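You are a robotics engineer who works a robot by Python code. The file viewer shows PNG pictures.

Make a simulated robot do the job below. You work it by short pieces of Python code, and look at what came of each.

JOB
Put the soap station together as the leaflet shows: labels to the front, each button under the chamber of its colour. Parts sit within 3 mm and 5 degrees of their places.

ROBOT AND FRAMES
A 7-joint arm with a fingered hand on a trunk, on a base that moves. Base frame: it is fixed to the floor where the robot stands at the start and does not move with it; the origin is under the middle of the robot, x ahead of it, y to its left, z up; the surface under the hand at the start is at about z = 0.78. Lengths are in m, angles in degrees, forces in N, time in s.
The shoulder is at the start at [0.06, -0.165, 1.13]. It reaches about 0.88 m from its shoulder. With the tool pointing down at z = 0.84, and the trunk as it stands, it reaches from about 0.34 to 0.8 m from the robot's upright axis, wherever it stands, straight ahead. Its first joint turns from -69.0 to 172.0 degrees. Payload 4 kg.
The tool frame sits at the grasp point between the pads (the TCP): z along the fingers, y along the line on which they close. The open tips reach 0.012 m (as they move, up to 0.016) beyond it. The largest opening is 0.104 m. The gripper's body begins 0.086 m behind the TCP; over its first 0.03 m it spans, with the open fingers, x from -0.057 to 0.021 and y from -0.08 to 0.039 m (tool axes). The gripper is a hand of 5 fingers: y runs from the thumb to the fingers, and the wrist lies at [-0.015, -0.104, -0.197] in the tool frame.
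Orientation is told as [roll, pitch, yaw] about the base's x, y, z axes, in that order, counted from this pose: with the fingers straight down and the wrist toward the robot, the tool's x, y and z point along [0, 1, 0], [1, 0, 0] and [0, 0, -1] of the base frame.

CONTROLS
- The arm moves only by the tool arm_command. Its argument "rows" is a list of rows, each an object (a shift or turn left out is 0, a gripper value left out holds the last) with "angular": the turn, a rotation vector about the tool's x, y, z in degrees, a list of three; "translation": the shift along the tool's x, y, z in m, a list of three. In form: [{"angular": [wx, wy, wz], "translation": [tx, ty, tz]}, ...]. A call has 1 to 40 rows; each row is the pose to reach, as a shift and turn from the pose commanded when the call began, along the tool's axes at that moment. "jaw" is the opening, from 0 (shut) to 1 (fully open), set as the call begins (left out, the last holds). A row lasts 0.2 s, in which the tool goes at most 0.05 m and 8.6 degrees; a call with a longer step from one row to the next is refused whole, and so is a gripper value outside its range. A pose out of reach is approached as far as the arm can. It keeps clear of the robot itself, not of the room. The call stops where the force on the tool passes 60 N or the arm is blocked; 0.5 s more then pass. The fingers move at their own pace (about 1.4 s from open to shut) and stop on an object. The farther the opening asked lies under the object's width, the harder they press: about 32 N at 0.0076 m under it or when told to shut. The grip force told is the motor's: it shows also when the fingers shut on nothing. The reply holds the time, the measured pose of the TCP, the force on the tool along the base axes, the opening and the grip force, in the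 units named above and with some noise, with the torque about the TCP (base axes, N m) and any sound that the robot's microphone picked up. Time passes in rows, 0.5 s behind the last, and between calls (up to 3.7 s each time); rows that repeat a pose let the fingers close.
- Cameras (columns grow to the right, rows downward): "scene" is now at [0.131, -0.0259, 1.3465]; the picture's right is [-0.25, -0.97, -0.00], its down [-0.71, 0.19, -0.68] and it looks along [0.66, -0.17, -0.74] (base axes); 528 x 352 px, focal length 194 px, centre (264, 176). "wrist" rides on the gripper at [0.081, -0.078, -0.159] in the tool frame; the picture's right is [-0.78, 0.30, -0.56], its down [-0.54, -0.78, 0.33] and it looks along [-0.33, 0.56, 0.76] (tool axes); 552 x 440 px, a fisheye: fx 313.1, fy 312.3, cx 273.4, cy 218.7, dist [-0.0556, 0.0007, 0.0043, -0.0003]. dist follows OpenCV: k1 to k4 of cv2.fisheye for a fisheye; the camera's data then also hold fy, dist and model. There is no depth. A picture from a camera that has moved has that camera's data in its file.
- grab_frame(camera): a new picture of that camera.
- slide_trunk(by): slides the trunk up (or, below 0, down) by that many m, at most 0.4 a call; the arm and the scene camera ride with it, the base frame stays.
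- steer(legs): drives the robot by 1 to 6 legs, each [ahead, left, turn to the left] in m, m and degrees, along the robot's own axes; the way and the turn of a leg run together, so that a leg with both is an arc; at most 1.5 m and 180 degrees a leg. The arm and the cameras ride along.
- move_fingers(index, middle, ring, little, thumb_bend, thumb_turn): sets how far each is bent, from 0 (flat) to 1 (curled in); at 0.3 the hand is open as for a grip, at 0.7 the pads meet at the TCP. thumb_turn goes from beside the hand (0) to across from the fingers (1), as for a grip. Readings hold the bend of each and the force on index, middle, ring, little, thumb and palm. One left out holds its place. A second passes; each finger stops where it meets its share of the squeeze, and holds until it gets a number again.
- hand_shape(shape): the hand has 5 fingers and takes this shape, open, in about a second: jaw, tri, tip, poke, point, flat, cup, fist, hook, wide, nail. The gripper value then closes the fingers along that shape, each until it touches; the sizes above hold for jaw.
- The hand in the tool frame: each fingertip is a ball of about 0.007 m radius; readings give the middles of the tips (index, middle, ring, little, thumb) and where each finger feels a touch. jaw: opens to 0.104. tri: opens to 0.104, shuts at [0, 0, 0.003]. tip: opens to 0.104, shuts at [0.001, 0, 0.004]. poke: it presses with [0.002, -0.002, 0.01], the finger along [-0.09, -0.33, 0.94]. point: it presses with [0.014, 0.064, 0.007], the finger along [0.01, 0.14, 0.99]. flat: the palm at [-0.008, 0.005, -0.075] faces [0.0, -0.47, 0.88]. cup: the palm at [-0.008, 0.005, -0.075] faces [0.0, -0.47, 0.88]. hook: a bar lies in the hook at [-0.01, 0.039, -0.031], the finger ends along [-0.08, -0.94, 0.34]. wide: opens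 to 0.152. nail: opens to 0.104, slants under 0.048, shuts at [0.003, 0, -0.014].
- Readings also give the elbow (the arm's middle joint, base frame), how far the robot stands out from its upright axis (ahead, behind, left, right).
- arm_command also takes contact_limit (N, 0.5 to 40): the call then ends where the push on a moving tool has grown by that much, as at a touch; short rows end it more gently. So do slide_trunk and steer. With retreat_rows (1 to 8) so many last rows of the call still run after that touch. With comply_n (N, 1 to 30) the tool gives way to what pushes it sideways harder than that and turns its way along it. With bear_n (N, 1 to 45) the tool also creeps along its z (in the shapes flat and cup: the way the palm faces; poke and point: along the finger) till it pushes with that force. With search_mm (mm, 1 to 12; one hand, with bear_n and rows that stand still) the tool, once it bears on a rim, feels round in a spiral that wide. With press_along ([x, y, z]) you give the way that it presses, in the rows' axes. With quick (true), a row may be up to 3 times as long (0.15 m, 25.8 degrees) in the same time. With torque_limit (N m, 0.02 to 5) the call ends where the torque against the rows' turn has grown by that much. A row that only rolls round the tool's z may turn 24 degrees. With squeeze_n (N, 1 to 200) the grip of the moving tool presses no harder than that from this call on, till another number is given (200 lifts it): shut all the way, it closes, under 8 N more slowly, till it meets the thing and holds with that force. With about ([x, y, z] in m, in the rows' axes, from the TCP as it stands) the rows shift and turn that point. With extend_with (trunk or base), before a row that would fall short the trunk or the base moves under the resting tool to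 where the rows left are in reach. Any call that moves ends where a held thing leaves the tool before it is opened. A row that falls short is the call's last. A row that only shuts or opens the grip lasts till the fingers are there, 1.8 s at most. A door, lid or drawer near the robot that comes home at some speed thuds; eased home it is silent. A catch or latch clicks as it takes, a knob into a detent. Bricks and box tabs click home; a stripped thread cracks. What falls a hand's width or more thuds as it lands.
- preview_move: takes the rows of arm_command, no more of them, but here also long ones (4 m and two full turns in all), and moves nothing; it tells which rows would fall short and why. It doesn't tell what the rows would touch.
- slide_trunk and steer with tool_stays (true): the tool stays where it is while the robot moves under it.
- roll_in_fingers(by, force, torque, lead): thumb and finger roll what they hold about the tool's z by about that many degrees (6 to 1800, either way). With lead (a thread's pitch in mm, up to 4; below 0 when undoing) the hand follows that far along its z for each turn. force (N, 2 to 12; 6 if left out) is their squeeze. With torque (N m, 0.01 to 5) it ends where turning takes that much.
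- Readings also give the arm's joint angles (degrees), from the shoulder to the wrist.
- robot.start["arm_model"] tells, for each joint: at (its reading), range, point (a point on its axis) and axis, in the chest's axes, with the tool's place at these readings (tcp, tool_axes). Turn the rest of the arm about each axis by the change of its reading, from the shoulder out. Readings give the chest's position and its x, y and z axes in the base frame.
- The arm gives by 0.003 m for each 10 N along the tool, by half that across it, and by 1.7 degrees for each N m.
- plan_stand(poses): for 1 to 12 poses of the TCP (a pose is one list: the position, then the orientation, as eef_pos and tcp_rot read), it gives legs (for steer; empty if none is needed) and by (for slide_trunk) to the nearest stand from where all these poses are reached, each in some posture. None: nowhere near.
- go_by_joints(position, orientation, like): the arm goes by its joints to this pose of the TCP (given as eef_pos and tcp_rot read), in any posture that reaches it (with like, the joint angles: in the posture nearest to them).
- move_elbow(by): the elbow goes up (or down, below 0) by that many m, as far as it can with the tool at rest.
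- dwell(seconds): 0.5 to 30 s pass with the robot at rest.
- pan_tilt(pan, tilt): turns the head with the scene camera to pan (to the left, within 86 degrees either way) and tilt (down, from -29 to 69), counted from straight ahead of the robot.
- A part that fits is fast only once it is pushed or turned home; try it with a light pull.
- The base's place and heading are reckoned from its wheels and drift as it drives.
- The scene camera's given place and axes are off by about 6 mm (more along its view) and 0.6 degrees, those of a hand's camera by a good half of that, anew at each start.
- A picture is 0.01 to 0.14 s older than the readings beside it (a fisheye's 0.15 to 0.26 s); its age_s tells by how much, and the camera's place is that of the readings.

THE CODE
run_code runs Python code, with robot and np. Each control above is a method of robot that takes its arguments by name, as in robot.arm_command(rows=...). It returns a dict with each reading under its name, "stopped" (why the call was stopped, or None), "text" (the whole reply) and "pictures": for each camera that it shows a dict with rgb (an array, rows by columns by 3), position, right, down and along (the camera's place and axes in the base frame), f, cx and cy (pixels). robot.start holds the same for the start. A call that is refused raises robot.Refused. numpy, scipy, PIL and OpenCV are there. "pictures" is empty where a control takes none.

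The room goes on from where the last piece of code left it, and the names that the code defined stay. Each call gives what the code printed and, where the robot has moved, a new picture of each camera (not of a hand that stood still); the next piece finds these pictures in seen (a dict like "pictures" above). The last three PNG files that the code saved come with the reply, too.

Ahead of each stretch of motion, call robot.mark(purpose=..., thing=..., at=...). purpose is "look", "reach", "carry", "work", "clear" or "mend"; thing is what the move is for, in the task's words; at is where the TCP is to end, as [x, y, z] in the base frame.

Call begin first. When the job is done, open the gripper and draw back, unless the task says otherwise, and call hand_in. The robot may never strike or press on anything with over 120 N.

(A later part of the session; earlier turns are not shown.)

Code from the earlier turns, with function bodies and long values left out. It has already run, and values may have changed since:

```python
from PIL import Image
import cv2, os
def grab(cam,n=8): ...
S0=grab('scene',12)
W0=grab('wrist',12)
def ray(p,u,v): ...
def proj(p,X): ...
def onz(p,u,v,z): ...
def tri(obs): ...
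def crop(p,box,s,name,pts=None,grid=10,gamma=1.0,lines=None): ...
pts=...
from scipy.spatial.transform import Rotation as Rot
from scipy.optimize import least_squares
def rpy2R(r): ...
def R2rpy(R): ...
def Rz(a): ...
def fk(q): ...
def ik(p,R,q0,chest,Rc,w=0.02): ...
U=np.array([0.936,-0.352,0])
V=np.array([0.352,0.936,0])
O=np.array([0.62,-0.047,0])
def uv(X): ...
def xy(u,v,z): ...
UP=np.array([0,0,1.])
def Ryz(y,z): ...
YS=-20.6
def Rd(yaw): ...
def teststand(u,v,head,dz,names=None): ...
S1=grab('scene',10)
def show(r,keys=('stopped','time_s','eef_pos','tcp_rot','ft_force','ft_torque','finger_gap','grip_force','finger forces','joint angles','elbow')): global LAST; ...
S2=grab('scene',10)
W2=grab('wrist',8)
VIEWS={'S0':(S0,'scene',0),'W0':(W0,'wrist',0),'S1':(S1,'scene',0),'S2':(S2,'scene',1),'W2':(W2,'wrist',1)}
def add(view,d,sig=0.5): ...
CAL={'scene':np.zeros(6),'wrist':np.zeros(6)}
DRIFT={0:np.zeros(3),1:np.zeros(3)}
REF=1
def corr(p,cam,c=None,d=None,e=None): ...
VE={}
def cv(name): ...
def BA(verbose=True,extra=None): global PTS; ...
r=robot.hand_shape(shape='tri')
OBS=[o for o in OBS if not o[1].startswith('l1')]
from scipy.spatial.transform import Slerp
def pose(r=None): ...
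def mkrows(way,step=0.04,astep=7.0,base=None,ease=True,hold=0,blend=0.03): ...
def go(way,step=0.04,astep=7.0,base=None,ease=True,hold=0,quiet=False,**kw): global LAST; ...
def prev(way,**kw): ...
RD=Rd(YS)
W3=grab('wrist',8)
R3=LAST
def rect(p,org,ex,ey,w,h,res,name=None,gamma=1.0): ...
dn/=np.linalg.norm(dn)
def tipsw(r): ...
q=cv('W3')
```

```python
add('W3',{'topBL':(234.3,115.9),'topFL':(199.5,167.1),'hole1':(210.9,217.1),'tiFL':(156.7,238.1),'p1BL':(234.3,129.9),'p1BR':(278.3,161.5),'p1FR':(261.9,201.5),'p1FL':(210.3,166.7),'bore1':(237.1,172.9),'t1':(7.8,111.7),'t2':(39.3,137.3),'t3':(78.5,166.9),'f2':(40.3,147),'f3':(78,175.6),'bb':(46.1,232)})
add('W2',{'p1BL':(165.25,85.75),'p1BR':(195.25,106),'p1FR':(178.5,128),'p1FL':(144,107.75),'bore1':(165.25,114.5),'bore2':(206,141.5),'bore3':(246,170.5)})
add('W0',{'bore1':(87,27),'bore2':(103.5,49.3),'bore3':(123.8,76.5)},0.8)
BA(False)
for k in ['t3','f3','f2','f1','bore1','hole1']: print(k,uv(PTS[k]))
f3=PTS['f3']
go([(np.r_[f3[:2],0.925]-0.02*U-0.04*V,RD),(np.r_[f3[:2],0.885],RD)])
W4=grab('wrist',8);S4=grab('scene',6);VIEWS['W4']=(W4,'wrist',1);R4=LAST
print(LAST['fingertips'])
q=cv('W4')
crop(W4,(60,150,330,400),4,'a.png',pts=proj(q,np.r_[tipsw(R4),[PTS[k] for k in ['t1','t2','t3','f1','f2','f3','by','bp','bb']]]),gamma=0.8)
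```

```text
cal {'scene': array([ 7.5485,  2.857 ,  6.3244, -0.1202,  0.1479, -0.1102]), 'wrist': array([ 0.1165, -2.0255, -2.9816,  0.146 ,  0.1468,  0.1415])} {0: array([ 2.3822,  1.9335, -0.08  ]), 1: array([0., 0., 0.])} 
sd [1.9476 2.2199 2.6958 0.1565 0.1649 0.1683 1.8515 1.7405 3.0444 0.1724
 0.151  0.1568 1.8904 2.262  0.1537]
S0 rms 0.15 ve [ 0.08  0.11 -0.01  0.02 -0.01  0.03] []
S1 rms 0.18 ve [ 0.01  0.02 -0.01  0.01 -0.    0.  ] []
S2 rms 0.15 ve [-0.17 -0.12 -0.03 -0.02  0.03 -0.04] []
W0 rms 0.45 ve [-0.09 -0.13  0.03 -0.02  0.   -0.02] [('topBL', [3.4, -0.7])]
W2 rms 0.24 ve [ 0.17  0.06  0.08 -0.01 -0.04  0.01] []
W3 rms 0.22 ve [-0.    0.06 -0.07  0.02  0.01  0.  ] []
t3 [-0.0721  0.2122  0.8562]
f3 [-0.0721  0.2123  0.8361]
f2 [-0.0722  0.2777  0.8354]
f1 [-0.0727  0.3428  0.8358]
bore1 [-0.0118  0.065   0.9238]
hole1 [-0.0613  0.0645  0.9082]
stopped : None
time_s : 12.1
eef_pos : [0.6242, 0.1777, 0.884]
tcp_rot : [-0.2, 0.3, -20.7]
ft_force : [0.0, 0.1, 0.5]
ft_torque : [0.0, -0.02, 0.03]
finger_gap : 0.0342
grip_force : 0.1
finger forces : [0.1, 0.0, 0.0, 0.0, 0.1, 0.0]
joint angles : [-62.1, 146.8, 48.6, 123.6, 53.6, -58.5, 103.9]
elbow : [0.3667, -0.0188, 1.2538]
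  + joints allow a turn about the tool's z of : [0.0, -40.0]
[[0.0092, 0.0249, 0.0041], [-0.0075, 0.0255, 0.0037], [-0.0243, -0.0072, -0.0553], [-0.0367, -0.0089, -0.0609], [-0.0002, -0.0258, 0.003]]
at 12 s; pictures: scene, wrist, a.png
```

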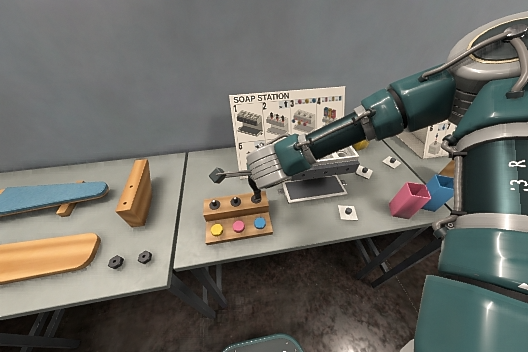

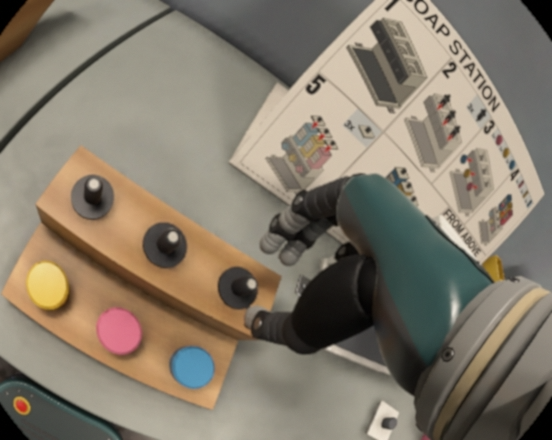

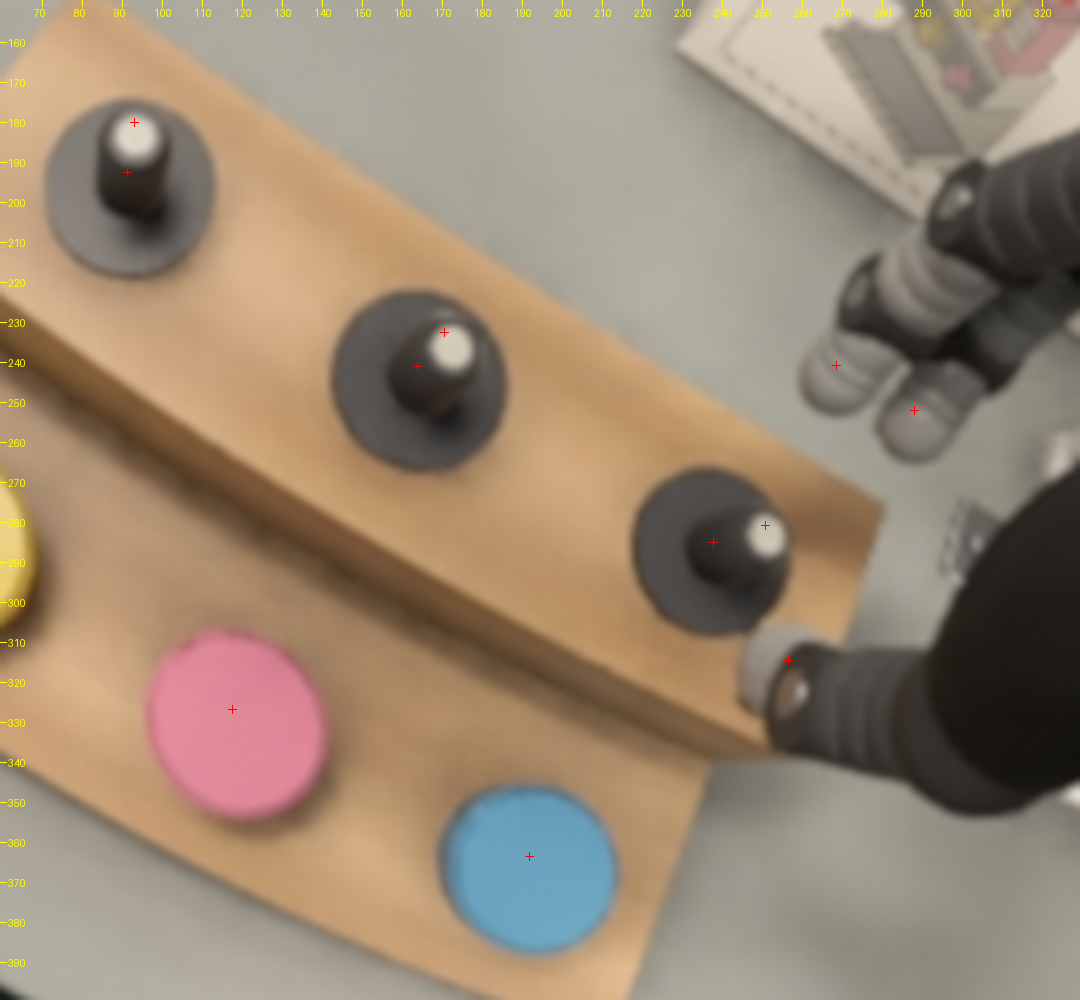

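```python
from scipy.ndimage import map_coordinates, gaussian_filter1d
def samp(img,uvs):
    return np.stack([map_coordinates(img[...,c],[uvs[...,1],uvs[...,0]],order=1,mode='nearest') for c in range(3)],-1)
def edgepts(q,X,N,rng=3.0,pol=0,wch=None,minv=2.0):
    # X: 3D pts on edge, N: 3D outward dirs, returns pixel edge pts + strength
    a=proj(q,X);b=proj(q,X+N*1e-4);Tn=np.gradient(X,axis=0);Tn/=np.linalg.norm(Tn,axis=1)[:,None]
    t=proj(q,X+Tn*1e-4)-a;t/=np.linalg.norm(t,axis=1)[:,None];n=np.c_[-t[:,1],t[:,0]];n*=np.sign(((b-a)*n).sum(1))[:,None]
    s=np.arange(-rng-2,rng+2.01,0.1);out=[];st=[]
    prof=np.mean([samp(q['rgb'].astype(float),a[:,None]+s[None,:,None]*n[:,None]+k*t[:,None]) for k in(-.7,0,.7)],0)
    g=gaussian_filter1d(prof,6,axis=1,order=1)*10
    if wch is not None: G=g@np.array(wch,float)
    elif pol: G=pol*g.mean(-1)
    else: G=np.linalg.norm(g,axis=-1)/1.73
    m=abs(s)<=rng;G=G[:,m];i=G.argmax(1);st=G.max(1)
    ok=(st>minv)&(i>0)&(i<m.sum()-1)&(a[:,0]>2)&(a[:,0]<q['rgb'].shape[1]-3)&(a[:,1]>2)&(a[:,1]<q['rgb'].shape[0]-3)
    return (a+s[m][i][:,None]*n)[ok]
def onplane(q,px,X0,n):
    D=np.array([ray(q,u,v) for u,v in px]);return q['position']+D*(((X0-q['position'])@n)/(D@n))[:,None]
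def fitcirc(q,C,r,n=UP,pol=0,wch=None,arc=(0,360),rng=4,fixr=False,its=3):
    C=np.array(C,float);e1=U if abs(n@UP)>.9 else np.cross(UP,n);e1=e1-n*(e1@n);e1/=np.linalg.norm(e1);e2=np.cross(n,e1)
    for it in range(its):
        th=np.radians(np.arange(arc[0],arc[1],5));N=np.cos(th)[:,None]*e1+np.sin(th)[:,None]*e2
        px=edgepts(q,C+r*N,N,rng if it==0 else 2,pol,wch);Y=onplane(q,px,C,n)-C;Y=np.c_[Y@e1,Y@e2]*1000
        s=least_squares(lambda x:np.linalg.norm(Y-x[:2],axis=1)-(r*1000 if fixr else x[2]),[0,0,r*1000],loss='cauchy',f_scale=0.3)
        C=C+(s.x[0]*e1+s.x[1]*e2)/1000;r=r if fixr else s.x[2]/1000
    return C,r,px,np.median(abs(s.fun))
def setobs(view,k,uv_,sig=0.35):
    global OBS
    OBS=[o for o in OBS if not(o[0]==view and o[1]==k)]+[(view,k,float(uv_[0]),float(uv_[1]),sig)]
add('W4',{'t1':(93.25,183.75),'f1':(92,196.5),'t2':(172.5,236),'f2':(164.25,244.5),'t3':(251,283.25),'f3':(237.5,287.25),'bp':(118.75,330.5),'bb':(192.25,366.75),'by':(47.5,285.5)})
BA(False)
allpx=[]
for v,ks in (('W4',['f1','f2','f3','by','bp','bb']),('W3',['f2','f3','bb']),('W2',['f1','f2','f3'])):
    q=cv(v)
    for k in ks:
        C,r,px,e=fitcirc(q,PTS[k],0.0165 if k[0]=='f' else 0.0175,wch=[1,0,-.3] if k[0]=='f' else None,rng=2.5)
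        print(v,k,uv(C),round(r*2000,1),round(e,2),len(px))
        if k[0]=='f': setobs(v,k,proj(q,C))
        if v=='W4': allpx+=list(px)
crop(W4,(20,150,330,400),4,'a.png',pts=allpx)
for nm,w in (('valve1',[(xy(-.072,.21,.93),RD),(xy(-.072,.343,.88),RD),(xy(-.072,.343,.845),RD)]),('pocket3',[(xy(-.072,.21,1.0),RD),(xy(-.01,-.08,1.0),RD),(xy(-.01,-.08,.93),RD)]),('btn',[(xy(-.142,.343,.88),RD),(xy(-.142,.343,.80),RD)])):
    print(nm);prev(w)
```

```text
cal {'scene': array([ 7.6587,  3.4767,  6.7518, -0.1517,  0.0986, -0.2056]), 'wrist': array([-0.7926, -2.8143, -3.8029,  0.1037,  0.0805, -0.0072])} {0: array([ 3.8729,  3.5573, -0.0877]), 1: array([0., 0., 0.])} 
sd [1.9306 2.2622 2.7973 0.1551 0.1487 0.1404 1.7666 1.6868 3.0496 0.1574
 0.1277 0.1107 1.6316 1.4914 0.1522]
S0 rms 0.15 ve [ 0.07  0.12  0.03  0.02 -0.02  0.03] []
S1 rms 0.19 ve [-0.01  0.01 -0.01  0.01  0.    0.  ] []
S2 rms 0.17 ve [-0.14 -0.16 -0.06 -0.03  0.03 -0.03] []
W0 rms 0.46 ve [-0.06 -0.13  0.04 -0.01 -0.   -0.02] [('topBL', [3.4, -0.7])]
W2 rms 0.25 ve [ 0.21  0.08  0.04 -0.01 -0.04  0.01] []
W3 rms 0.23 ve [-0.32  0.04 -0.15  0.02  0.06  0.  ] []
W4 rms 0.13 ve [ 0.24  0.03  0.12  0.   -0.02  0.01] []
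W4 f1 [-0.0759  0.3418  0.8384] 34.2 0.17 72
W4 f2 [-0.0748  0.2777  0.837 ] 33.8 0.17 72
W4 f3 [-0.0741  0.2132  0.8367] 34.1 0.17 68
W4 by [-0.1451  0.3405  0.8119] 34.0 0.3 63
W4 bp [-0.1444  0.2765  0.8099] 32.8 0.17 63
W4 bb [-0.1439  0.2125  0.8098] 35.7 0.08 66
W3 f2 [-0.0751  0.2772  0.837 ] 34.6 0.14 67
W3 f3 [-0.0743  0.213   0.8367] 34.4 0.24 72
W3 bb [-0.1436  0.2129  0.8098] 32.3 0.25 72
W2 f1 [-0.0765  0.3409  0.8384] 33.5 0.28 72
W2 f2 [-0.0753  0.2774  0.837 ] 33.6 0.23 72
W2 f3 [-0.0746  0.213   0.8367] 33.8 0.2 66
valve1
would fall short: row 3, 4, 5, 6, 7 (row 3: joint 1, 2 at its end (1 is at the shoulder); short by 0.018 m and 0.0 degrees; another posture of the arm reaches the last pose; with extend_with the robot looks for a place from which the rows are in reach)
fingertips at the last pose, as now bent (base frame): [[0.701, 0.3, 0.842], [0.696, 0.284, 0.842], [0.66, 0.279, 0.901], [0.655, 0.269, 0.907], [0.651, 0.309, 0.843]]
pocket3
every row is in reach
fingertips at the last pose, as now bent (base frame): [[0.612, -0.118, 0.927], [0.606, -0.134, 0.927], [0.57, -0.139, 0.986], [0.565, -0.149, 0.992], [0.561, -0.109, 0.928]]
btn
would fall short: row 2, 3, 4, 5, 6, 7, 8 (row 2: joint 1, 2 at its end (1 is at the shoulder); short by 0.031 m and 0.0 degrees; another posture of the arm reaches the last pose; with extend_with the robot looks for a place from which the rows are in reach)
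fingertips at the last pose, as now bent (base frame): [[0.636, 0.325, 0.797], [0.63, 0.309, 0.797], [0.594, 0.304, 0.856], [0.589, 0.294, 0.862], [0.585, 0.334, 0.798]]
at 12 s; pictures: scene, wrist, a.png
```

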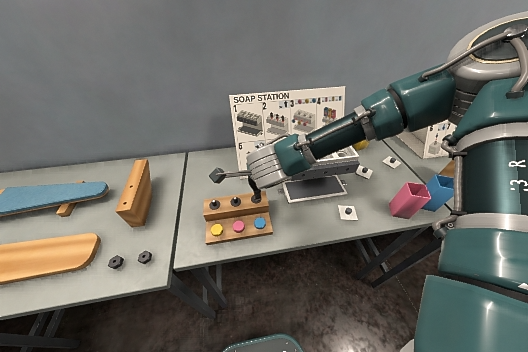

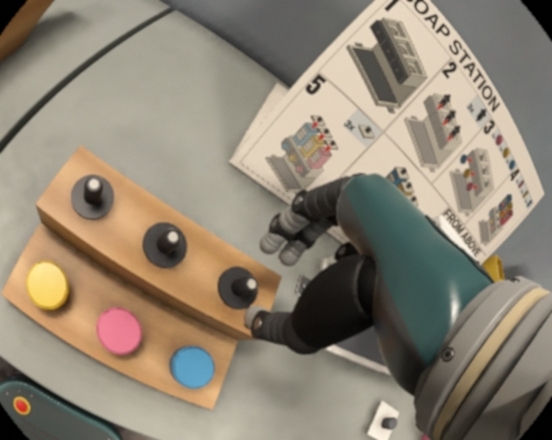

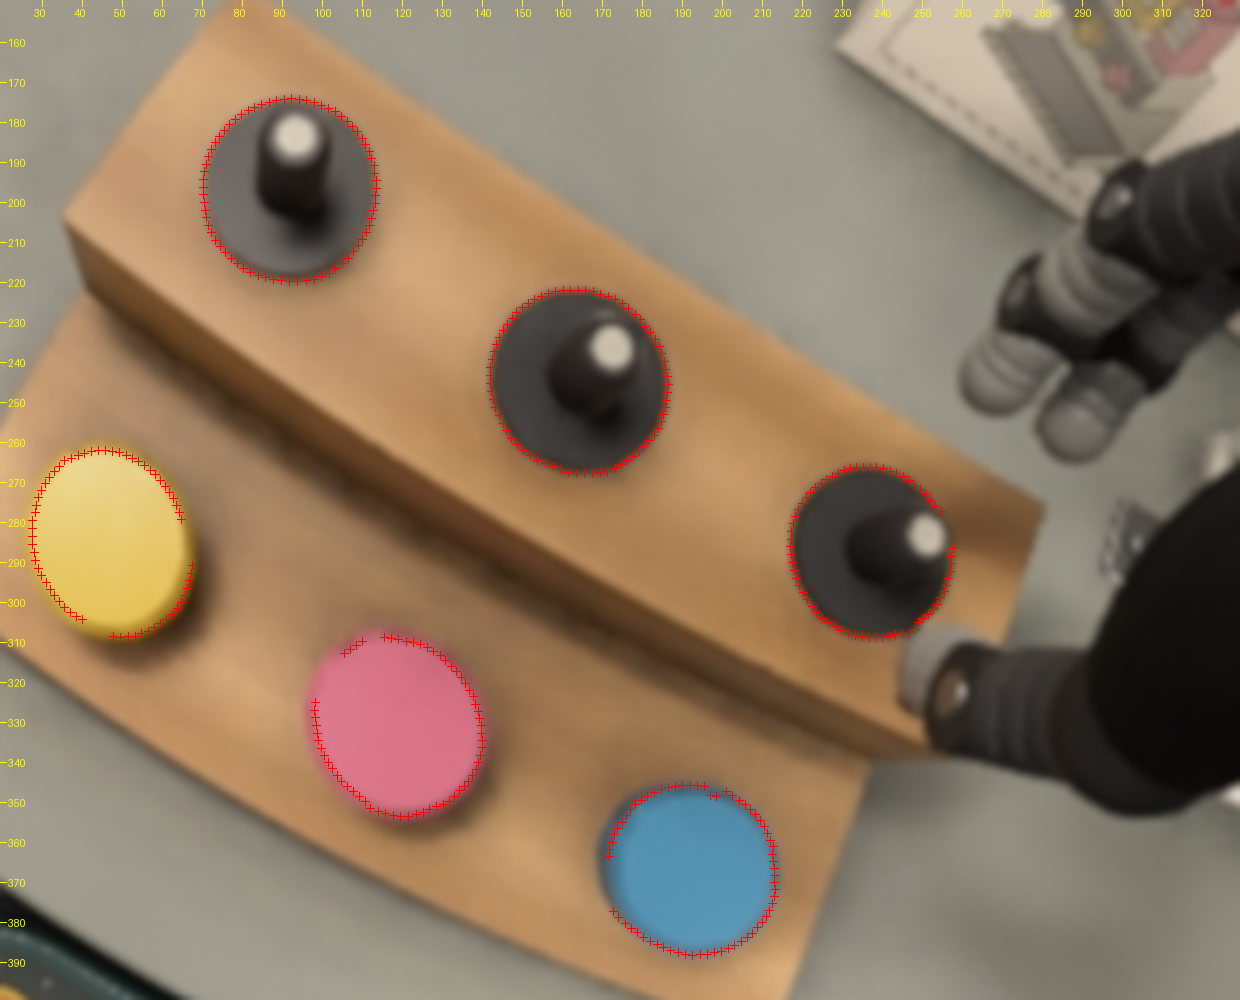

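```python
def camtool(p,r):
    t,R=pose(r);Rc=np.array([p['right'],p['down'],p['along']]).T
    return R.T@(p['position']-t),R.T@Rc
for p,r in((W0,robot.start),(W3,R3),(W4,R4)): print(*camtool(p,r))
r=robot.move_elbow(by=-0.24); show(r); print(r['fingertips'])
W5=grab('wrist',8);S5=grab('scene',6);VIEWS['W5']=(W5,'wrist',1);R5=LAST
print(*camtool(W5,R5))
crop(W2,(215,180,325,390),5,'a.png',gamma=0.7)
crop(W5,(230,220,320,340),9,'b.png',gamma=0.7,grid=5)
```

```text
[ 0.0835 -0.077  -0.1587] [[-0.7741 -0.5373 -0.3347]
 [ 0.298  -0.7758  0.5563]
 [-0.5585  0.3308  0.7606]]
[ 0.0819 -0.0776 -0.1592] [[-0.7752 -0.5376 -0.3318]
 [ 0.3    -0.7754  0.5557]
 [-0.5561  0.3311  0.7624]]
[ 0.0824 -0.08   -0.1594] [[-0.7763 -0.5365 -0.331 ]
 [ 0.299  -0.7757  0.556 ]
 [-0.555   0.3325  0.7625]]
stopped : None
time_s : 12.9
eef_pos : [0.6243, 0.1797, 0.8846]
tcp_rot : [0.0, 0.2, -20.7]
ft_force : [0.7, 0.0, 0.5]
ft_torque : [0.04, 0.04, 0.04]
finger_gap : 0.0342
grip_force : 0.0
finger forces : [0.1, 0.0, 0.0, 0.0, 0.1, 0.0]
joint angles : [-66.4, 144.1, 53.6, 123.5, 52.8, -62.2, 100.8]
elbow : [0.3598, -0.0262, 1.2358]
  + out of reach, approached as far as the arm can : row 1
[[0.0092, 0.0249, 0.0041], [-0.0075, 0.0255, 0.0037], [-0.0243, -0.0072, -0.0553], [-0.0367, -0.0089, -0.0609], [-0.0002, -0.0258, 0.003]]
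[ 0.0823 -0.0781 -0.1589] [[-0.7748 -0.5378 -0.3322]
 [ 0.2996 -0.7753  0.556 ]
 [-0.5566  0.3313  0.7619]]
at 13 s; pictures: scene, wrist, a.png, b.png
```

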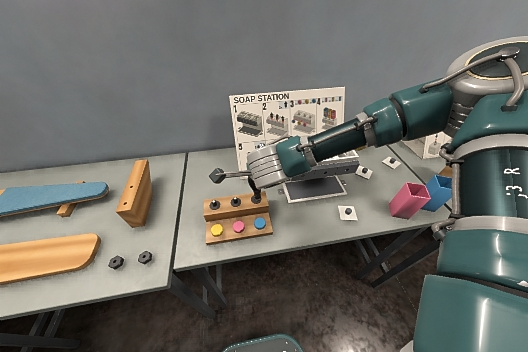

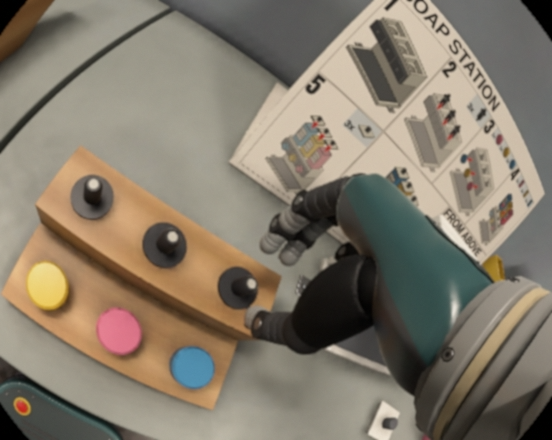

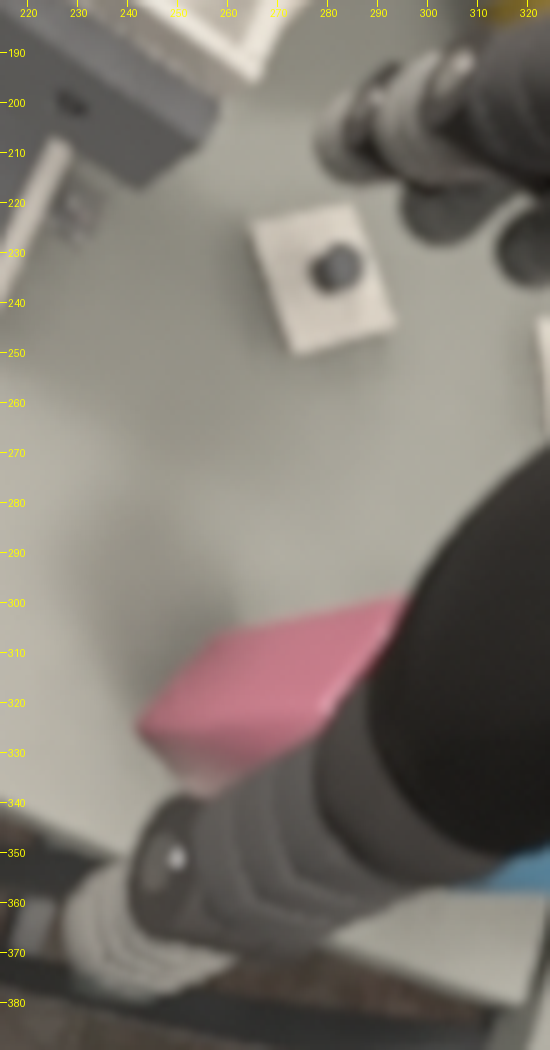

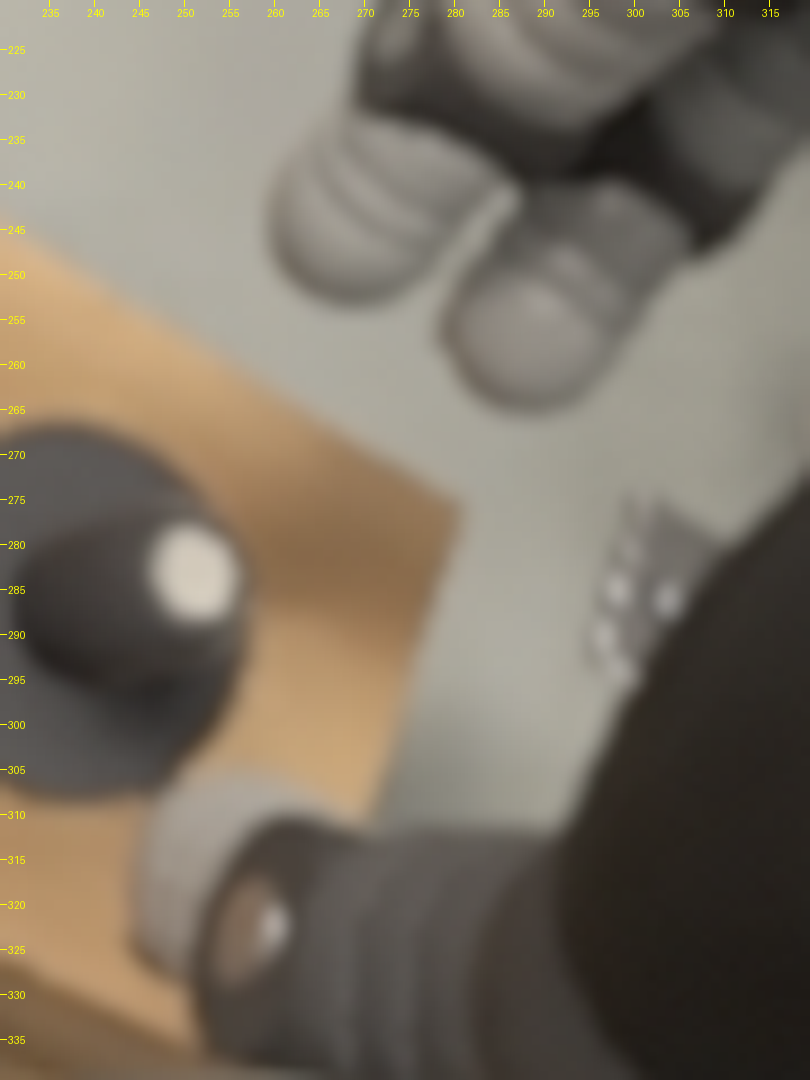

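```python
fr=[robot.grab_frame(camera='wrist')['pictures']['wrist'] for i in range(4)]
for f in fr: print(f['position'],f['along'],f['age_s'])
print(W4['position'],W5['position'])
CN=np.array([0.0822,-0.078,-0.159]);RN=Rot.from_matrix(np.mean([camtool(p,r)[1] for p,r in((W0,robot.start),(W3,R3),(W4,R4),(W5,R5))],0)).as_matrix()
CT=dict(W0);CT['position']=CN;CT['right'],CT['down'],CT['along']=RN.T
TIPOBS=[([0.0092,0.0249,0.0041],(268.7,243.8),.8),([-0.0075,0.0255,0.0037],(287.7,255.9),.8),([-0.0002,-0.0258,0.003],(254.8,316),1.5),
([0.0053,0.0574,0.0028],(285.5,207.5),1.2),([-0.0106,0.0588,0.004],(303,219.8),1.0),([-0.0281,0.0589,-0.0003],(321.7,228.5),1.2),([0.0002,-0.0594,0.0023],(239.5,366),2)]
def tipres(c): 
    q=corr(CT,'wrist',c); return np.concatenate([(proj(q,np.array(t))-o)/s for t,o,s in TIPOBS])
import inspect
def BA(verbose=True,extra=None):
    global PTS
    names=sorted({o[1] for o in OBS});names=[n for n in names if sum(o[1]==n for o in OBS)>=2]
    ob=[o for o in OBS if o[1] in names];vn=sorted({o[0] for o in ob});sts=[s for s in DRIFT if s!=REF]
    X0=np.array([tri([(cv(o[0]),o[2],o[3]) for o in ob if o[1]==n])[0] for n in names])
    x0=np.r_[CAL['scene'],CAL['wrist'],np.concatenate([DRIFT[s] for s in sts]),np.zeros(6*len(vn)),X0.ravel()*1000]
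    n1=12+3*len(sts);n2=n1+6*len(vn)
    byv={v:([names.index(o[1]) for o in ob if o[0]==v],np.array([o[2:4] for o in ob if o[0]==v]),np.array([o[4] for o in ob if o[0]==v])) for v in vn}
    def f(x):
        C={'scene':x[:6],'wrist':x[6:12]};D={s:x[12+3*i:15+3*i] for i,s in enumerate(sts)};D[REF]=np.zeros(3)
        X=x[n2:].reshape(-1,3)/1000;res=[]
        for i,v in enumerate(vn):
            p,cam,st=VIEWS[v];q=corr(p,cam,C[cam],D[st],x[n1+6*i:n1+6*i+6]);ii,uv_,sg=byv[v]
            res.append(((proj(q,X[ii])-uv_)/sg[:,None]).ravel())
        res.append(x[:6]/[4,4,6,.4,.4,.4]);res.append(x[6:12]/[2.5,2.5,3.5,.25,.25,.25]);res.append(tipres(x[6:12]))
        for s in sts: res.append(D[s]/[15,15,1.0])
        res.append((x[n1:n2].reshape(-1,6)/[.6,.6,.6,.08,.08,.08]).ravel())
        if extra: res.append(extra(dict(zip(names,X))))
        return np.concatenate(res)
    s=least_squares(f,x0,loss='soft_l1',f_scale=2.0);x=s.x
    CAL['scene'],CAL['wrist']=x[:6],x[6:12]
    for i,st in enumerate(sts): DRIFT[st]=x[12+3*i:15+3*i]
    DRIFT[REF]=np.zeros(3)
    for i,v in enumerate(vn): VE[v]=x[n1+6*i:n1+6*i+6]
    PTS=dict(zip(names,x[n2:].reshape(-1,3)/1000))
    sd=np.sqrt(np.diag(np.linalg.inv(s.jac.T@s.jac)))
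    print('cal',CAL,DRIFT,'\nsd',sd[:n1].round(2),'\ntips',tipres(x[6:12]).round(1))
    for v in vn:
        ii,uv_,sg=byv[v];e=proj(cv(v),np.array([PTS[names[i]] for i in ii]))-uv_
        print(v,'rms',np.sqrt((e**2).mean()).round(2),'ve',VE[v].round(2),[(names[i],e[j].round(1).tolist()) for j,i in enumerate(ii) if abs(e[j]).max()>2.5*sg[j]])
    if verbose:
        for i,n in enumerate(names):
            if verbose is True or n in verbose: print(n,PTS[n],uv(PTS[n]),sd[n2+3*i:n2+3*i+3].round(1))
for k in ['f1','f2','f3']:
    q=cv('W5');C,r,px,e=fitcirc(q,PTS[k],0.017,wch=[1,0,-.3],rng=4);setobs('W5',k,proj(q,C));print(k,proj(q,C),[o for o in OBS if o[:2]==('W4',k)])
def lev(P): return np.array([(P['f1'][2]-P['f3'][2])/3e-4,(P['f2'][2]-P['f3'][2])/3e-4,(P['hole1'][2]-P['hole3'][2])/3e-4,(P['hole2'][2]-P['hole3'][2])/3e-4,(P['by'][2]-P['bb'][2])/4e-4,(P['bp'][2]-P['bb'][2])/4e-4])
BA(['f1','f2','f3','t1','t2','t3','bb','bp','by','bore1','bore2','bore3','hole1','hole2','hole3','p1BL','p1BR','p1FL','p1FR','tiFL'],lev)
```

```text
[0.5809 0.2841 1.0438] [ 0.4002 -0.5064 -0.7638] 0.193
[0.5809 0.2841 1.0438] [ 0.4002 -0.5064 -0.7638] 0.193
[0.5809 0.2841 1.0438] [ 0.4002 -0.5064 -0.7638] 0.193
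[0.5809 0.2841 1.0438] [ 0.4002 -0.5064 -0.7638] 0.193
[0.5795 0.2833 1.0435] [0.5809 0.2841 1.0438]
f1 [ 91.5178 196.4242] [('W4', 'f1', 91.88976090862155, 196.37912768111877, 0.35)]
f2 [164.369  244.5903] [('W4', 'f2', 164.63441351519327, 244.5642729302875, 0.35)]
f3 [237.6709 287.5945] [('W4', 'f3', 237.72741766023546, 287.5735090133655, 0.35)]
cal {'scene': array([ 7.1785,  2.7055,  5.8418, -0.1612,  0.1267, -0.1724]), 'wrist': array([-0.2055, -2.6813, -4.3419,  0.1021,  0.1004,  0.0809])} {0: array([ 3.0941,  2.8121, -0.0764]), 1: array([0., 0., 0.])} 
sd [1.68 1.77 1.66 0.15 0.15 0.13 0.58 0.71 1.71 0.16 0.13 0.11 1.34 1.48
 0.16] 
tips [-0.7 -0.7 -0.2 -1.7  0.7  0.8  1.2  1.4 -0.5  0.   0.9  1.3 -0.8  0.3]
S0 rms 0.16 ve [ 0.07  0.14  0.04  0.02 -0.01  0.02] []
S1 rms 0.2 ve [ 0.01  0.07 -0.03  0.02  0.01  0.01] []
S2 rms 0.16 ve [-0.25 -0.2  -0.11 -0.02  0.05 -0.03] []
W0 rms 0.45 ve [-0.07 -0.2   0.06 -0.02 -0.01 -0.01] [('topBL', [3.4, -0.7])]
W2 rms 0.25 ve [ 0.23  0.15  0.05 -0.01 -0.04  0.01] []
W3 rms 0.24 ve [-0.18  0.09 -0.09  0.03  0.04  0.  ] []
W4 rms 0.14 ve [ 0.83  0.41  0.23  0.02 -0.05  0.02] []
W5 rms 0.06 ve [-0.54 -0.46 -0.14 -0.02  0.04 -0.03] []
bb [0.5612 0.2031 0.81  ] [-0.1431  0.2134  0.81  ] [0.9 1.1 1.9]
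bore1 [0.6311 0.0196 0.925 ] [-0.0131  0.0662  0.925 ] [1.5 1.4 2.3]
bore2 [ 0.6065 -0.048   0.9255] [-0.0123 -0.0057  0.9255] [2.  1.5 2.7]
bore3 [ 0.5812 -0.1155  0.9243] [-0.0122 -0.0778  0.9243] [1.8 1.7 2.5]
bp [0.5832 0.2633 0.81  ] [-0.1437  0.2774  0.81  ] [1.  1.1 1.9]
by [0.6049 0.3235 0.8101] [-0.1445  0.3415  0.8101] [1.  1.1 1.9]
f1 [0.671  0.3001 0.8367] [-0.0745  0.3428  0.8367] [1.1 1.1 1.9]
f2 [0.6487 0.2392 0.8366] [-0.0739  0.278   0.8366] [1.  1.1 1.9]
f3 [0.6263 0.1784 0.8366] [-0.0735  0.2132  0.8366] [0.9 1.1 1.8]
hole1 [0.5844 0.0366 0.9098] [-0.0627  0.0657  0.9098] [1.1 1.3 1.9]
hole2 [ 0.5592 -0.0309  0.9098] [-0.0626 -0.0063  0.9098] [1.2 1.4 1.9]
hole3 [ 0.5341 -0.0985  0.9098] [-0.0623 -0.0784  0.9098] [1.2 1.5 1.9]
p1BL [0.6682 0.0349 0.9424] [0.0163 0.0936 0.9424] [2.7 1.5 3.1]
p1BR [ 0.6479 -0.0168  0.944 ] [0.0155 0.0381 0.944 ] [2.1 1.7 2.7]
p1FL [0.6195 0.0532 0.9381] [-0.0357  0.0936  0.9381] [2.  1.4 3. ]
p1FR [ 0.5983 -0.0002  0.9421] [-0.0368  0.0362  0.9421] [2.  1.9 3.2]
t1 [0.6713 0.3001 0.857 ] [-0.0741  0.343   0.857 ] [1.4 1.1 2.3]
t2 [0.649  0.2393 0.8569] [-0.0736  0.2782  0.8569] [1.1 1.1 2. ]
t3 [0.6264 0.1784 0.8571] [-0.0733  0.2132  0.8571] [0.9 1.1 1.8]
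tiFL [0.5937 0.0623 0.7898] [-0.0631  0.093   0.7898] [1.3 1.3 2.5]
at 13 s; pictures: none, as the robot has not moved
```

```python
def tv(name):
    p,cam,st=VIEWS[name];q=corr(p,cam,np.zeros(6),DRIFT[st],VE.get(name))
    R=np.array([q['right'],q['down'],q['along']]).T@RN.T
    return q['position']-R@CN,R
b=tv('W5');print(b[0],R2rpy(b[1]),tv('W4')[0],R2rpy(tv('W4')[1]))
g=np.r_[PTS['f3'][:2],0.8515]-RD@np.array([0.0005,0.0015,0])
print(g)
robot.mark(purpose='reach',thing='first valve',at=g.tolist())
go([(g,RD)],step=0.012,base=b,contact_limit=6)
W6=grab('wrist',4);VIEWS['W6']=(W6,'wrist',1)
q=cv('W6');print(tv('W6')[0])
crop(W6,(210,215,330,340),7,'a.png',gamma=0.7,grid=5,pts=proj(q,np.array([PTS['f3'],PTS['t3']])))
```

```text
[0.6236 0.1793 0.8844] [ -0.0439   0.2313 -20.6951] [0.6236 0.1794 0.8844] [ -0.0441   0.2575 -20.6873]
[0.6247 0.1785 0.8515]
stopped : None
time_s : 14.4
eef_pos : [0.6258, 0.1778, 0.8604]
tcp_rot : [0.0, 0.3, -20.7]
ft_force : [0.0, 0.0, -0.2]
ft_torque : [0.0, 0.02, 0.01]
finger_gap : 0.0342
grip_force : 0.1
finger forces : [0.0, 0.1, 0.0, 0.0, 0.0, 0.1]
joint angles : [-66.6, 146.6, 49.1, 122.3, 49.5, -59.1, 104.9]
elbow : [0.3748, -0.0205, 1.2332]
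  + out of reach, approached as far as the arm can : row 4 (row 4: joint 1, 2 at its end (1 is at the shoulder); short by 0.007 m and 0.0 degrees)
  + joints allow a turn about the tool's z of : [0.0, -40.0]
[0.6268 0.1761 0.8605]
at 14 s; pictures: scene, wrist, a.png
```

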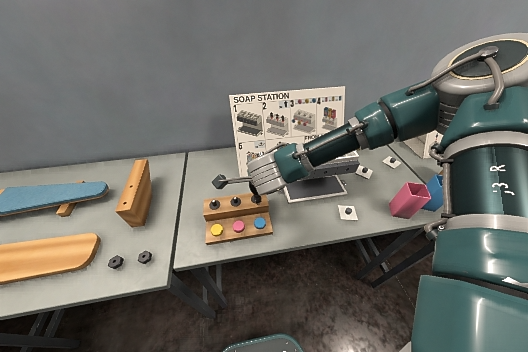

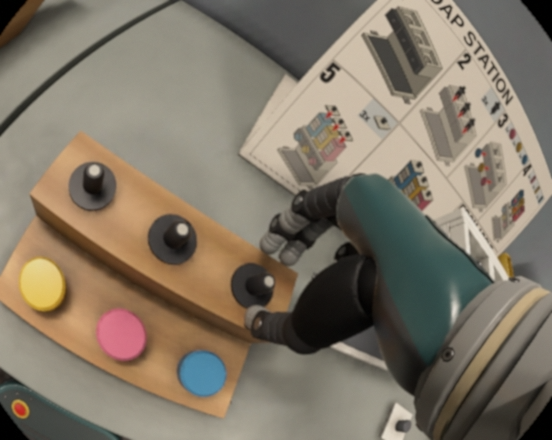

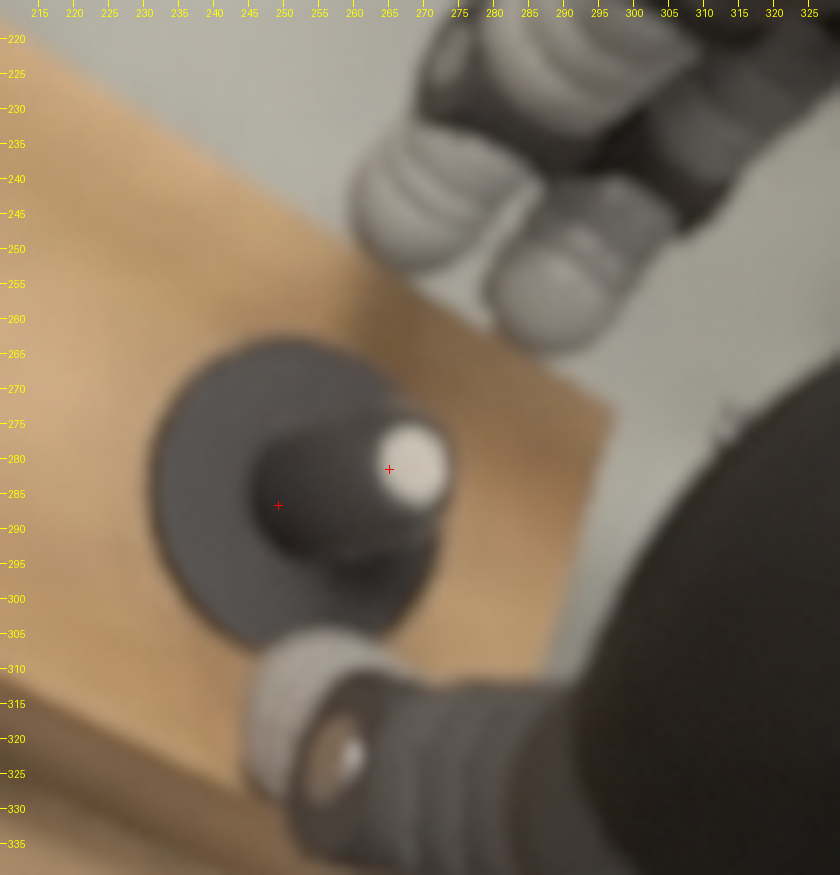

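```python
robot.mark(purpose='reach',thing='first valve',at=g.tolist())
r=robot.slide_trunk(by=-0.04,tool_stays=True);show(r)
def look(name,ks,n=4,rng=6):
    p=grab('wrist',n);VIEWS[name]=(p,'wrist',REF);VE.pop(name,None);return p
def refine(name,obs,sig=0.3):
    # pose of one view from known points + prior on readings
    p,cam,st=VIEWS[name];X=np.array([o[0] for o in obs]);px=np.array([o[1] for o in obs])
    s=least_squares(lambda e:np.r_[((proj(corr(p,cam,None,DRIFT[st],e),X)-px)/sig).ravel(),e/[.8,.8,.8,.1,.1,.1]],np.zeros(6),loss='soft_l1',f_scale=2)
    VE[name]=s.x;print(name,'ve',s.x.round(2),'res px',(s.fun[:-6]*sig).round(1))
def flanges(name,ks):
    o=[]
    for k in ks:
        q=cv(name);C,r,px,e=fitcirc(q,PTS[k],0.017,wch=[1,0,-.3],rng=5);o.append((PTS[k],proj(q,C)));setobs(name,k,proj(q,C))
        print(k,((C-PTS[k])*1000).round(1),round(r*2000,1),round(e,2))
    refine(name,o)
W7=look('W7',None);flanges('W7',['f1','f2','f3']);b=tv('W7');print(b[0],R2rpy(b[1]),g-b[0])
```

```text
stopped : None
time_s : 15.8
eef_pos : [0.6271, 0.1768, 0.8617]
tcp_rot : [0.0, 0.2, -20.5]
ft_force : [-0.6, -0.4, 0.0]
ft_torque : [-0.01, 0.0, 0.0]
finger_gap : 0.0342
grip_force : 0.0
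finger forces : [0.0, 0.0, 0.0, 0.0, 0.0, 0.0]
joint angles : [-60.5, 145.6, 50.5, 123.5, 57.0, -59.2, 100.7]
elbow : [0.3555, -0.0204, 1.2217]
f1 [ 2.6 -1.2  0. ] 35.0 0.19
f2 [ 2.5 -1.5  0. ] 34.5 0.2
f3 [ 2.2 -1.8  0. ] 34.5 0.15
W7 ve [-1.8   1.   -0.88  0.05  0.08  0.03] res px [-0.1  0.1 -0.   0.1 -0.  -0.1]
[0.6256 0.1786 0.861 ] [  0.0521   0.3256 -20.7106] [-0.0009 -0.0001 -0.0095]
at 16 s; pictures: scene, wrist
```

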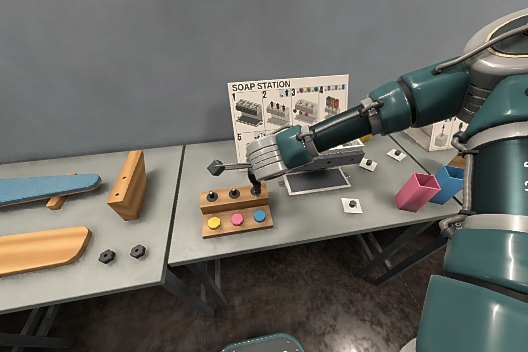

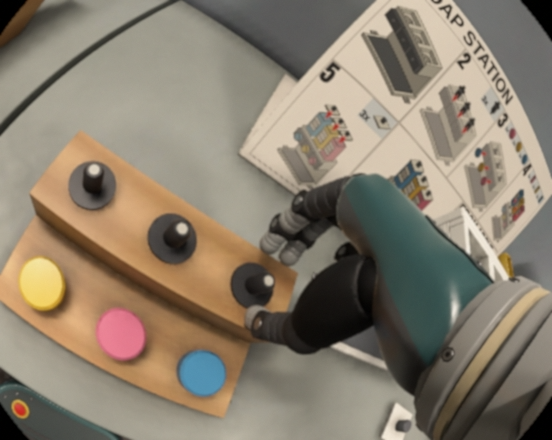

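```python
go([(g,RD)],step=0.006,base=b,contact_limit=6)
def still(n=1): return [{'translation':[0,0,0]}]*n
r=robot.arm_command(rows=still(1),jaw=0.0,squeeze_n=20);show(r);print(r['fingertips'])
W8=look('W8',None);flanges('W8',['f1','f2']);b=tv('W8');print(b[0],R2rpy(b[1]),g-b[0])
q=cv('W8')
crop(W8,(210,215,330,340),7,'a.png',gamma=0.7,grid=5,pts=proj(q,np.array([PTS['f3'],PTS['t3']])))
```

```text
stopped : None
time_s : 16.6
eef_pos : [0.6261, 0.1783, 0.8516]
tcp_rot : [-0.2, -0.2, -20.0]
ft_force : [0.2, -0.7, -0.2]
ft_torque : [0.02, 0.0, 0.0]
finger_gap : 0.0342
grip_force : 0.0
finger forces : [0.0, 0.1, 0.0, 0.0, 0.0, 0.0]
joint angles : [-62.0, 145.8, 49.9, 123.7, 54.2, -59.0, 102.0]
elbow : [0.3579, -0.021, 1.2117]
  + joints allow a turn about the tool's z of : [10.0, -40.0]
stopped : None
time_s : 18.1
eef_pos : [0.6267, 0.1781, 0.8525]
tcp_rot : [-0.2, -0.3, -20.1]
ft_force : [0.7, 0.5, 0.8]
ft_torque : [0.02, -0.05, 0.0]
finger_gap : 0.0077
grip_force : 14.4
finger forces : [1.5, 1.4, 0.0, 0.1, 0.7, 0.0]
joint angles : [-61.9, 145.8, 49.9, 123.6, 54.2, -59.0, 102.0]
elbow : [0.3592, -0.0204, 1.2148]
  + mean force : [0.31, -0.16, 0.29]
  + touch : [[0.0046, 0.0145, 0.0131], [-0.0045, 0.0045, 0.0059], None, None, [0.0017, -0.0084, 0.0027]]
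  + joints allow a turn about the tool's z of : [10.0, -40.0]
[[0.0091, 0.0137, 0.0052], [-0.008, 0.0067, 0.0044], [-0.0243, -0.0072, -0.0553], [-0.0367, -0.0089, -0.0609], [-0.0004, -0.0144, 0.0029]]
f1 [ 1.8 -1.5  0. ] 35.1 0.2
f2 [ 1.6 -2.   0. ] 34.6 0.19
W8 ve [-0.95  1.38 -1.07  0.06  0.06  0.02] res px [ 0.   0.1 -0.2 -0. ]
[0.6251 0.1787 0.8519] [ -0.0662  -0.3297 -20.2667] [-0.0005 -0.0002 -0.0004]
at 18 s; pictures: scene, wrist, a.png
```

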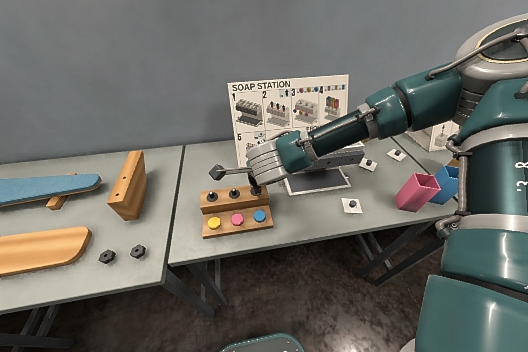

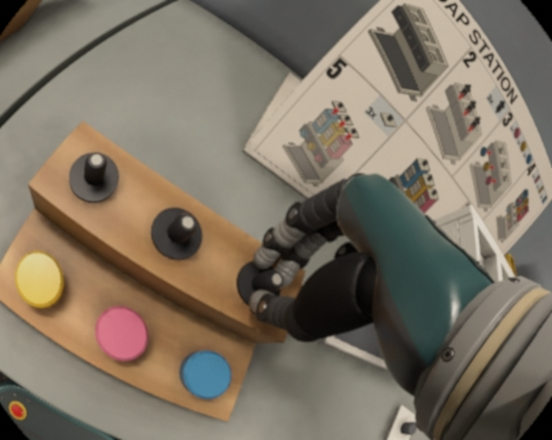

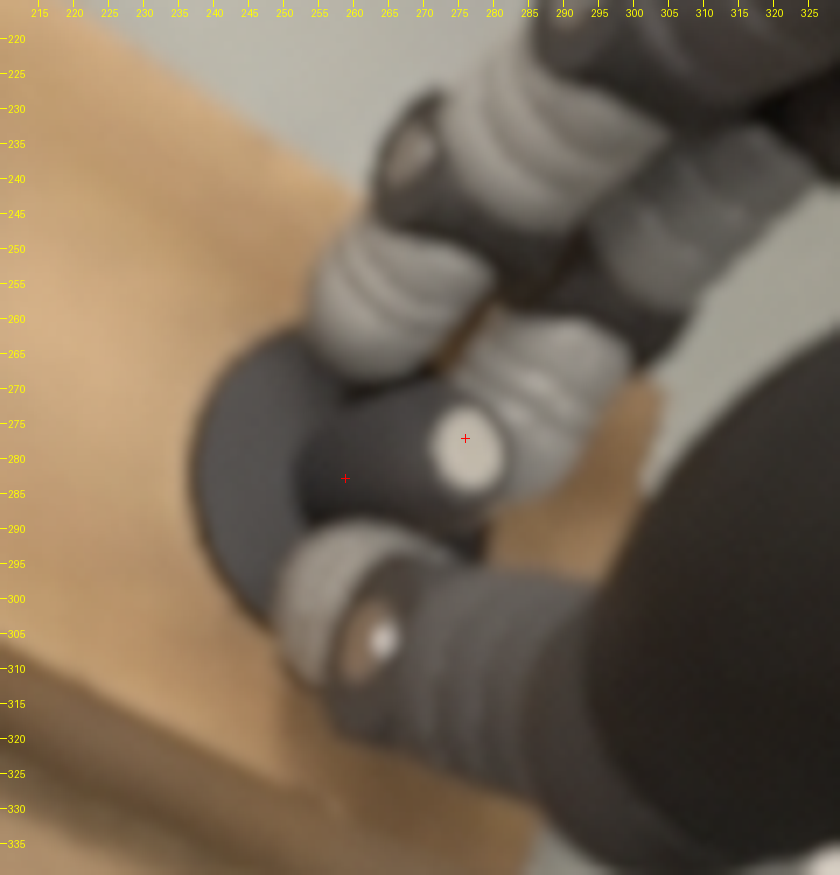

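```python
r=robot.dwell(seconds=0.5);show(r);print(r['fingertips'],r['bend'])
W8=look('W8',None);flanges('W8',['f1','f2'])
q=cv('W8')
crop(W8,(210,215,330,340),7,'a.png',gamma=0.7,grid=5,pts=proj(q,np.array([PTS['f3'],PTS['t3']])))
```

```text
stopped : None
time_s : 18.6
eef_pos : [0.625, 0.1792, 0.853]
tcp_rot : [0.0, -0.2, -20.0]
ft_force : [-3.2, 0.6, 1.8]
ft_torque : [0.03, -0.02, -0.06]
finger_gap : 0.0049
grip_force : 20.4
finger forces : [10.8, 2.9, 0.0, 0.1, 16.2, 0.0]
joint angles : [-61.9, 145.8, 49.9, 123.7, 54.3, -59.0, 102.0]
elbow : [0.3592, -0.0204, 1.2148]
  + mean force : [-0.59, -0.07, 1.71]
  + touch : [[0.0062, 0.0081, 0.0055], [-0.0051, 0.0022, -0.0018], None, None, [0.0012, -0.0045, 0.0028]]
[[0.0085, 0.0115, 0.0045], [-0.0098, -0.0001, -0.0001], [-0.0249, -0.0076, -0.0591], [-0.0362, -0.0078, -0.0645], [0.0005, -0.0092, 0.0016]] [0.66, 0.73, 0.98, 0.99, 0.67, 1.0]
f1 [ 0.8 -0.9  0. ] 35.1 0.2
f2 [ 0.5 -1.4  0. ] 34.6 0.2
W8 ve [-0.14  0.9  -0.9   0.04  0.03  0.02] res px [ 0.1  0.1 -0.2 -0.1]
at 19 s; pictures: scene, wrist, a.png
```

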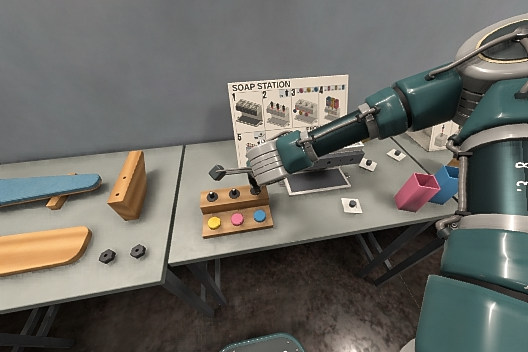

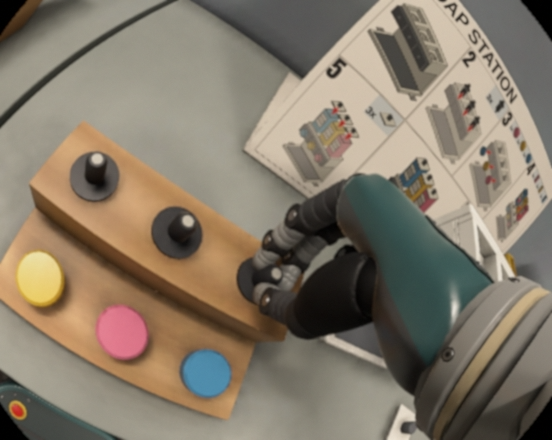

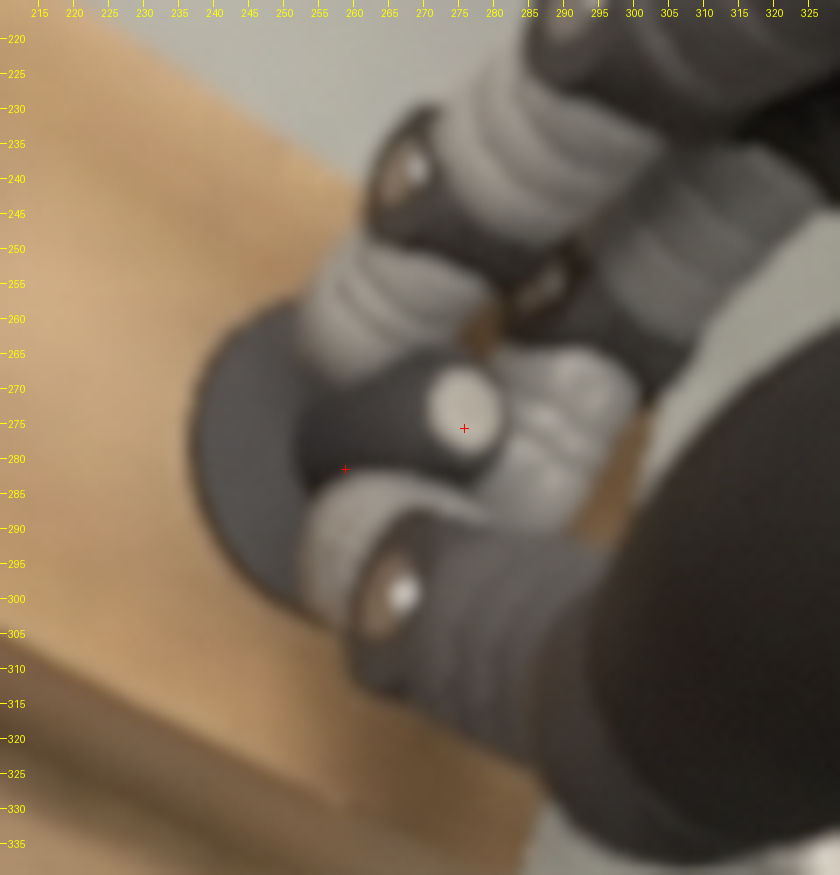

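```python
b=tv('W8')
robot.mark(purpose='carry',thing='first valve',at=xy(-0.012,-0.078,0.94).tolist())
go([(b[0]+[0,0,0.075],b[1])],step=0.014,base=b)
print(LAST['fingertips'])
W9=look('W9',None);S9=grab('scene',8);VIEWS['S9']=(S9,'scene',1);flanges('W9',['f1','f2']);b=tv('W9');print(b[0],R2rpy(b[1]))
crop(W9,(200,215,330,340),7,'a.png',gamma=0.7,grid=5)
crop(S9,(225,135,295,215),12,'b.png',gamma=0.7,grid=5)
```

```text
stopped : None
time_s : 20.5
eef_pos : [0.6249, 0.1774, 0.9261]
tcp_rot : [-0.1, -0.2, -20.0]
ft_force : [0.3, 0.3, 0.9]
ft_torque : [-0.02, 0.02, -0.02]
finger_gap : 0.0001
grip_force : 14.1
finger forces : [12.5, 7.7, 0.0, 0.1, 12.9, 0.0]
joint angles : [-51.5, 144.1, 52.9, 123.8, 68.5, -59.7, 93.0]
elbow : [0.3302, -0.0169, 1.2547]
  + touch : [[0.007, 0.0096, 0.0049], [-0.0044, 0.0009, 0.0013], None, None, [0.0006, -0.0047, 0.0032]]
  + joints allow a turn about the tool's z of : [20.0, -120.0]
[[0.0101, 0.0116, 0.0042], [-0.0087, -0.0016, 0.0], [-0.0254, -0.0037, -0.0651], [-0.0366, -0.006, -0.0712], [0.0016, -0.0098, 0.0026]]
f1 [ 0.1 -0.5  0. ] 34.5 0.16
f2 [-0.1 -0.5  0. ] 33.8 0.09
W9 ve [ 0.03  0.38 -0.07  0.02  0.    0.02] res px [-0.   0.1 -0.  -0.1]
[0.6242 0.1778 0.926 ] [  0.0268  -0.14   -20.3345]
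at 21 s; pictures: scene, wrist, a.png, b.png
```

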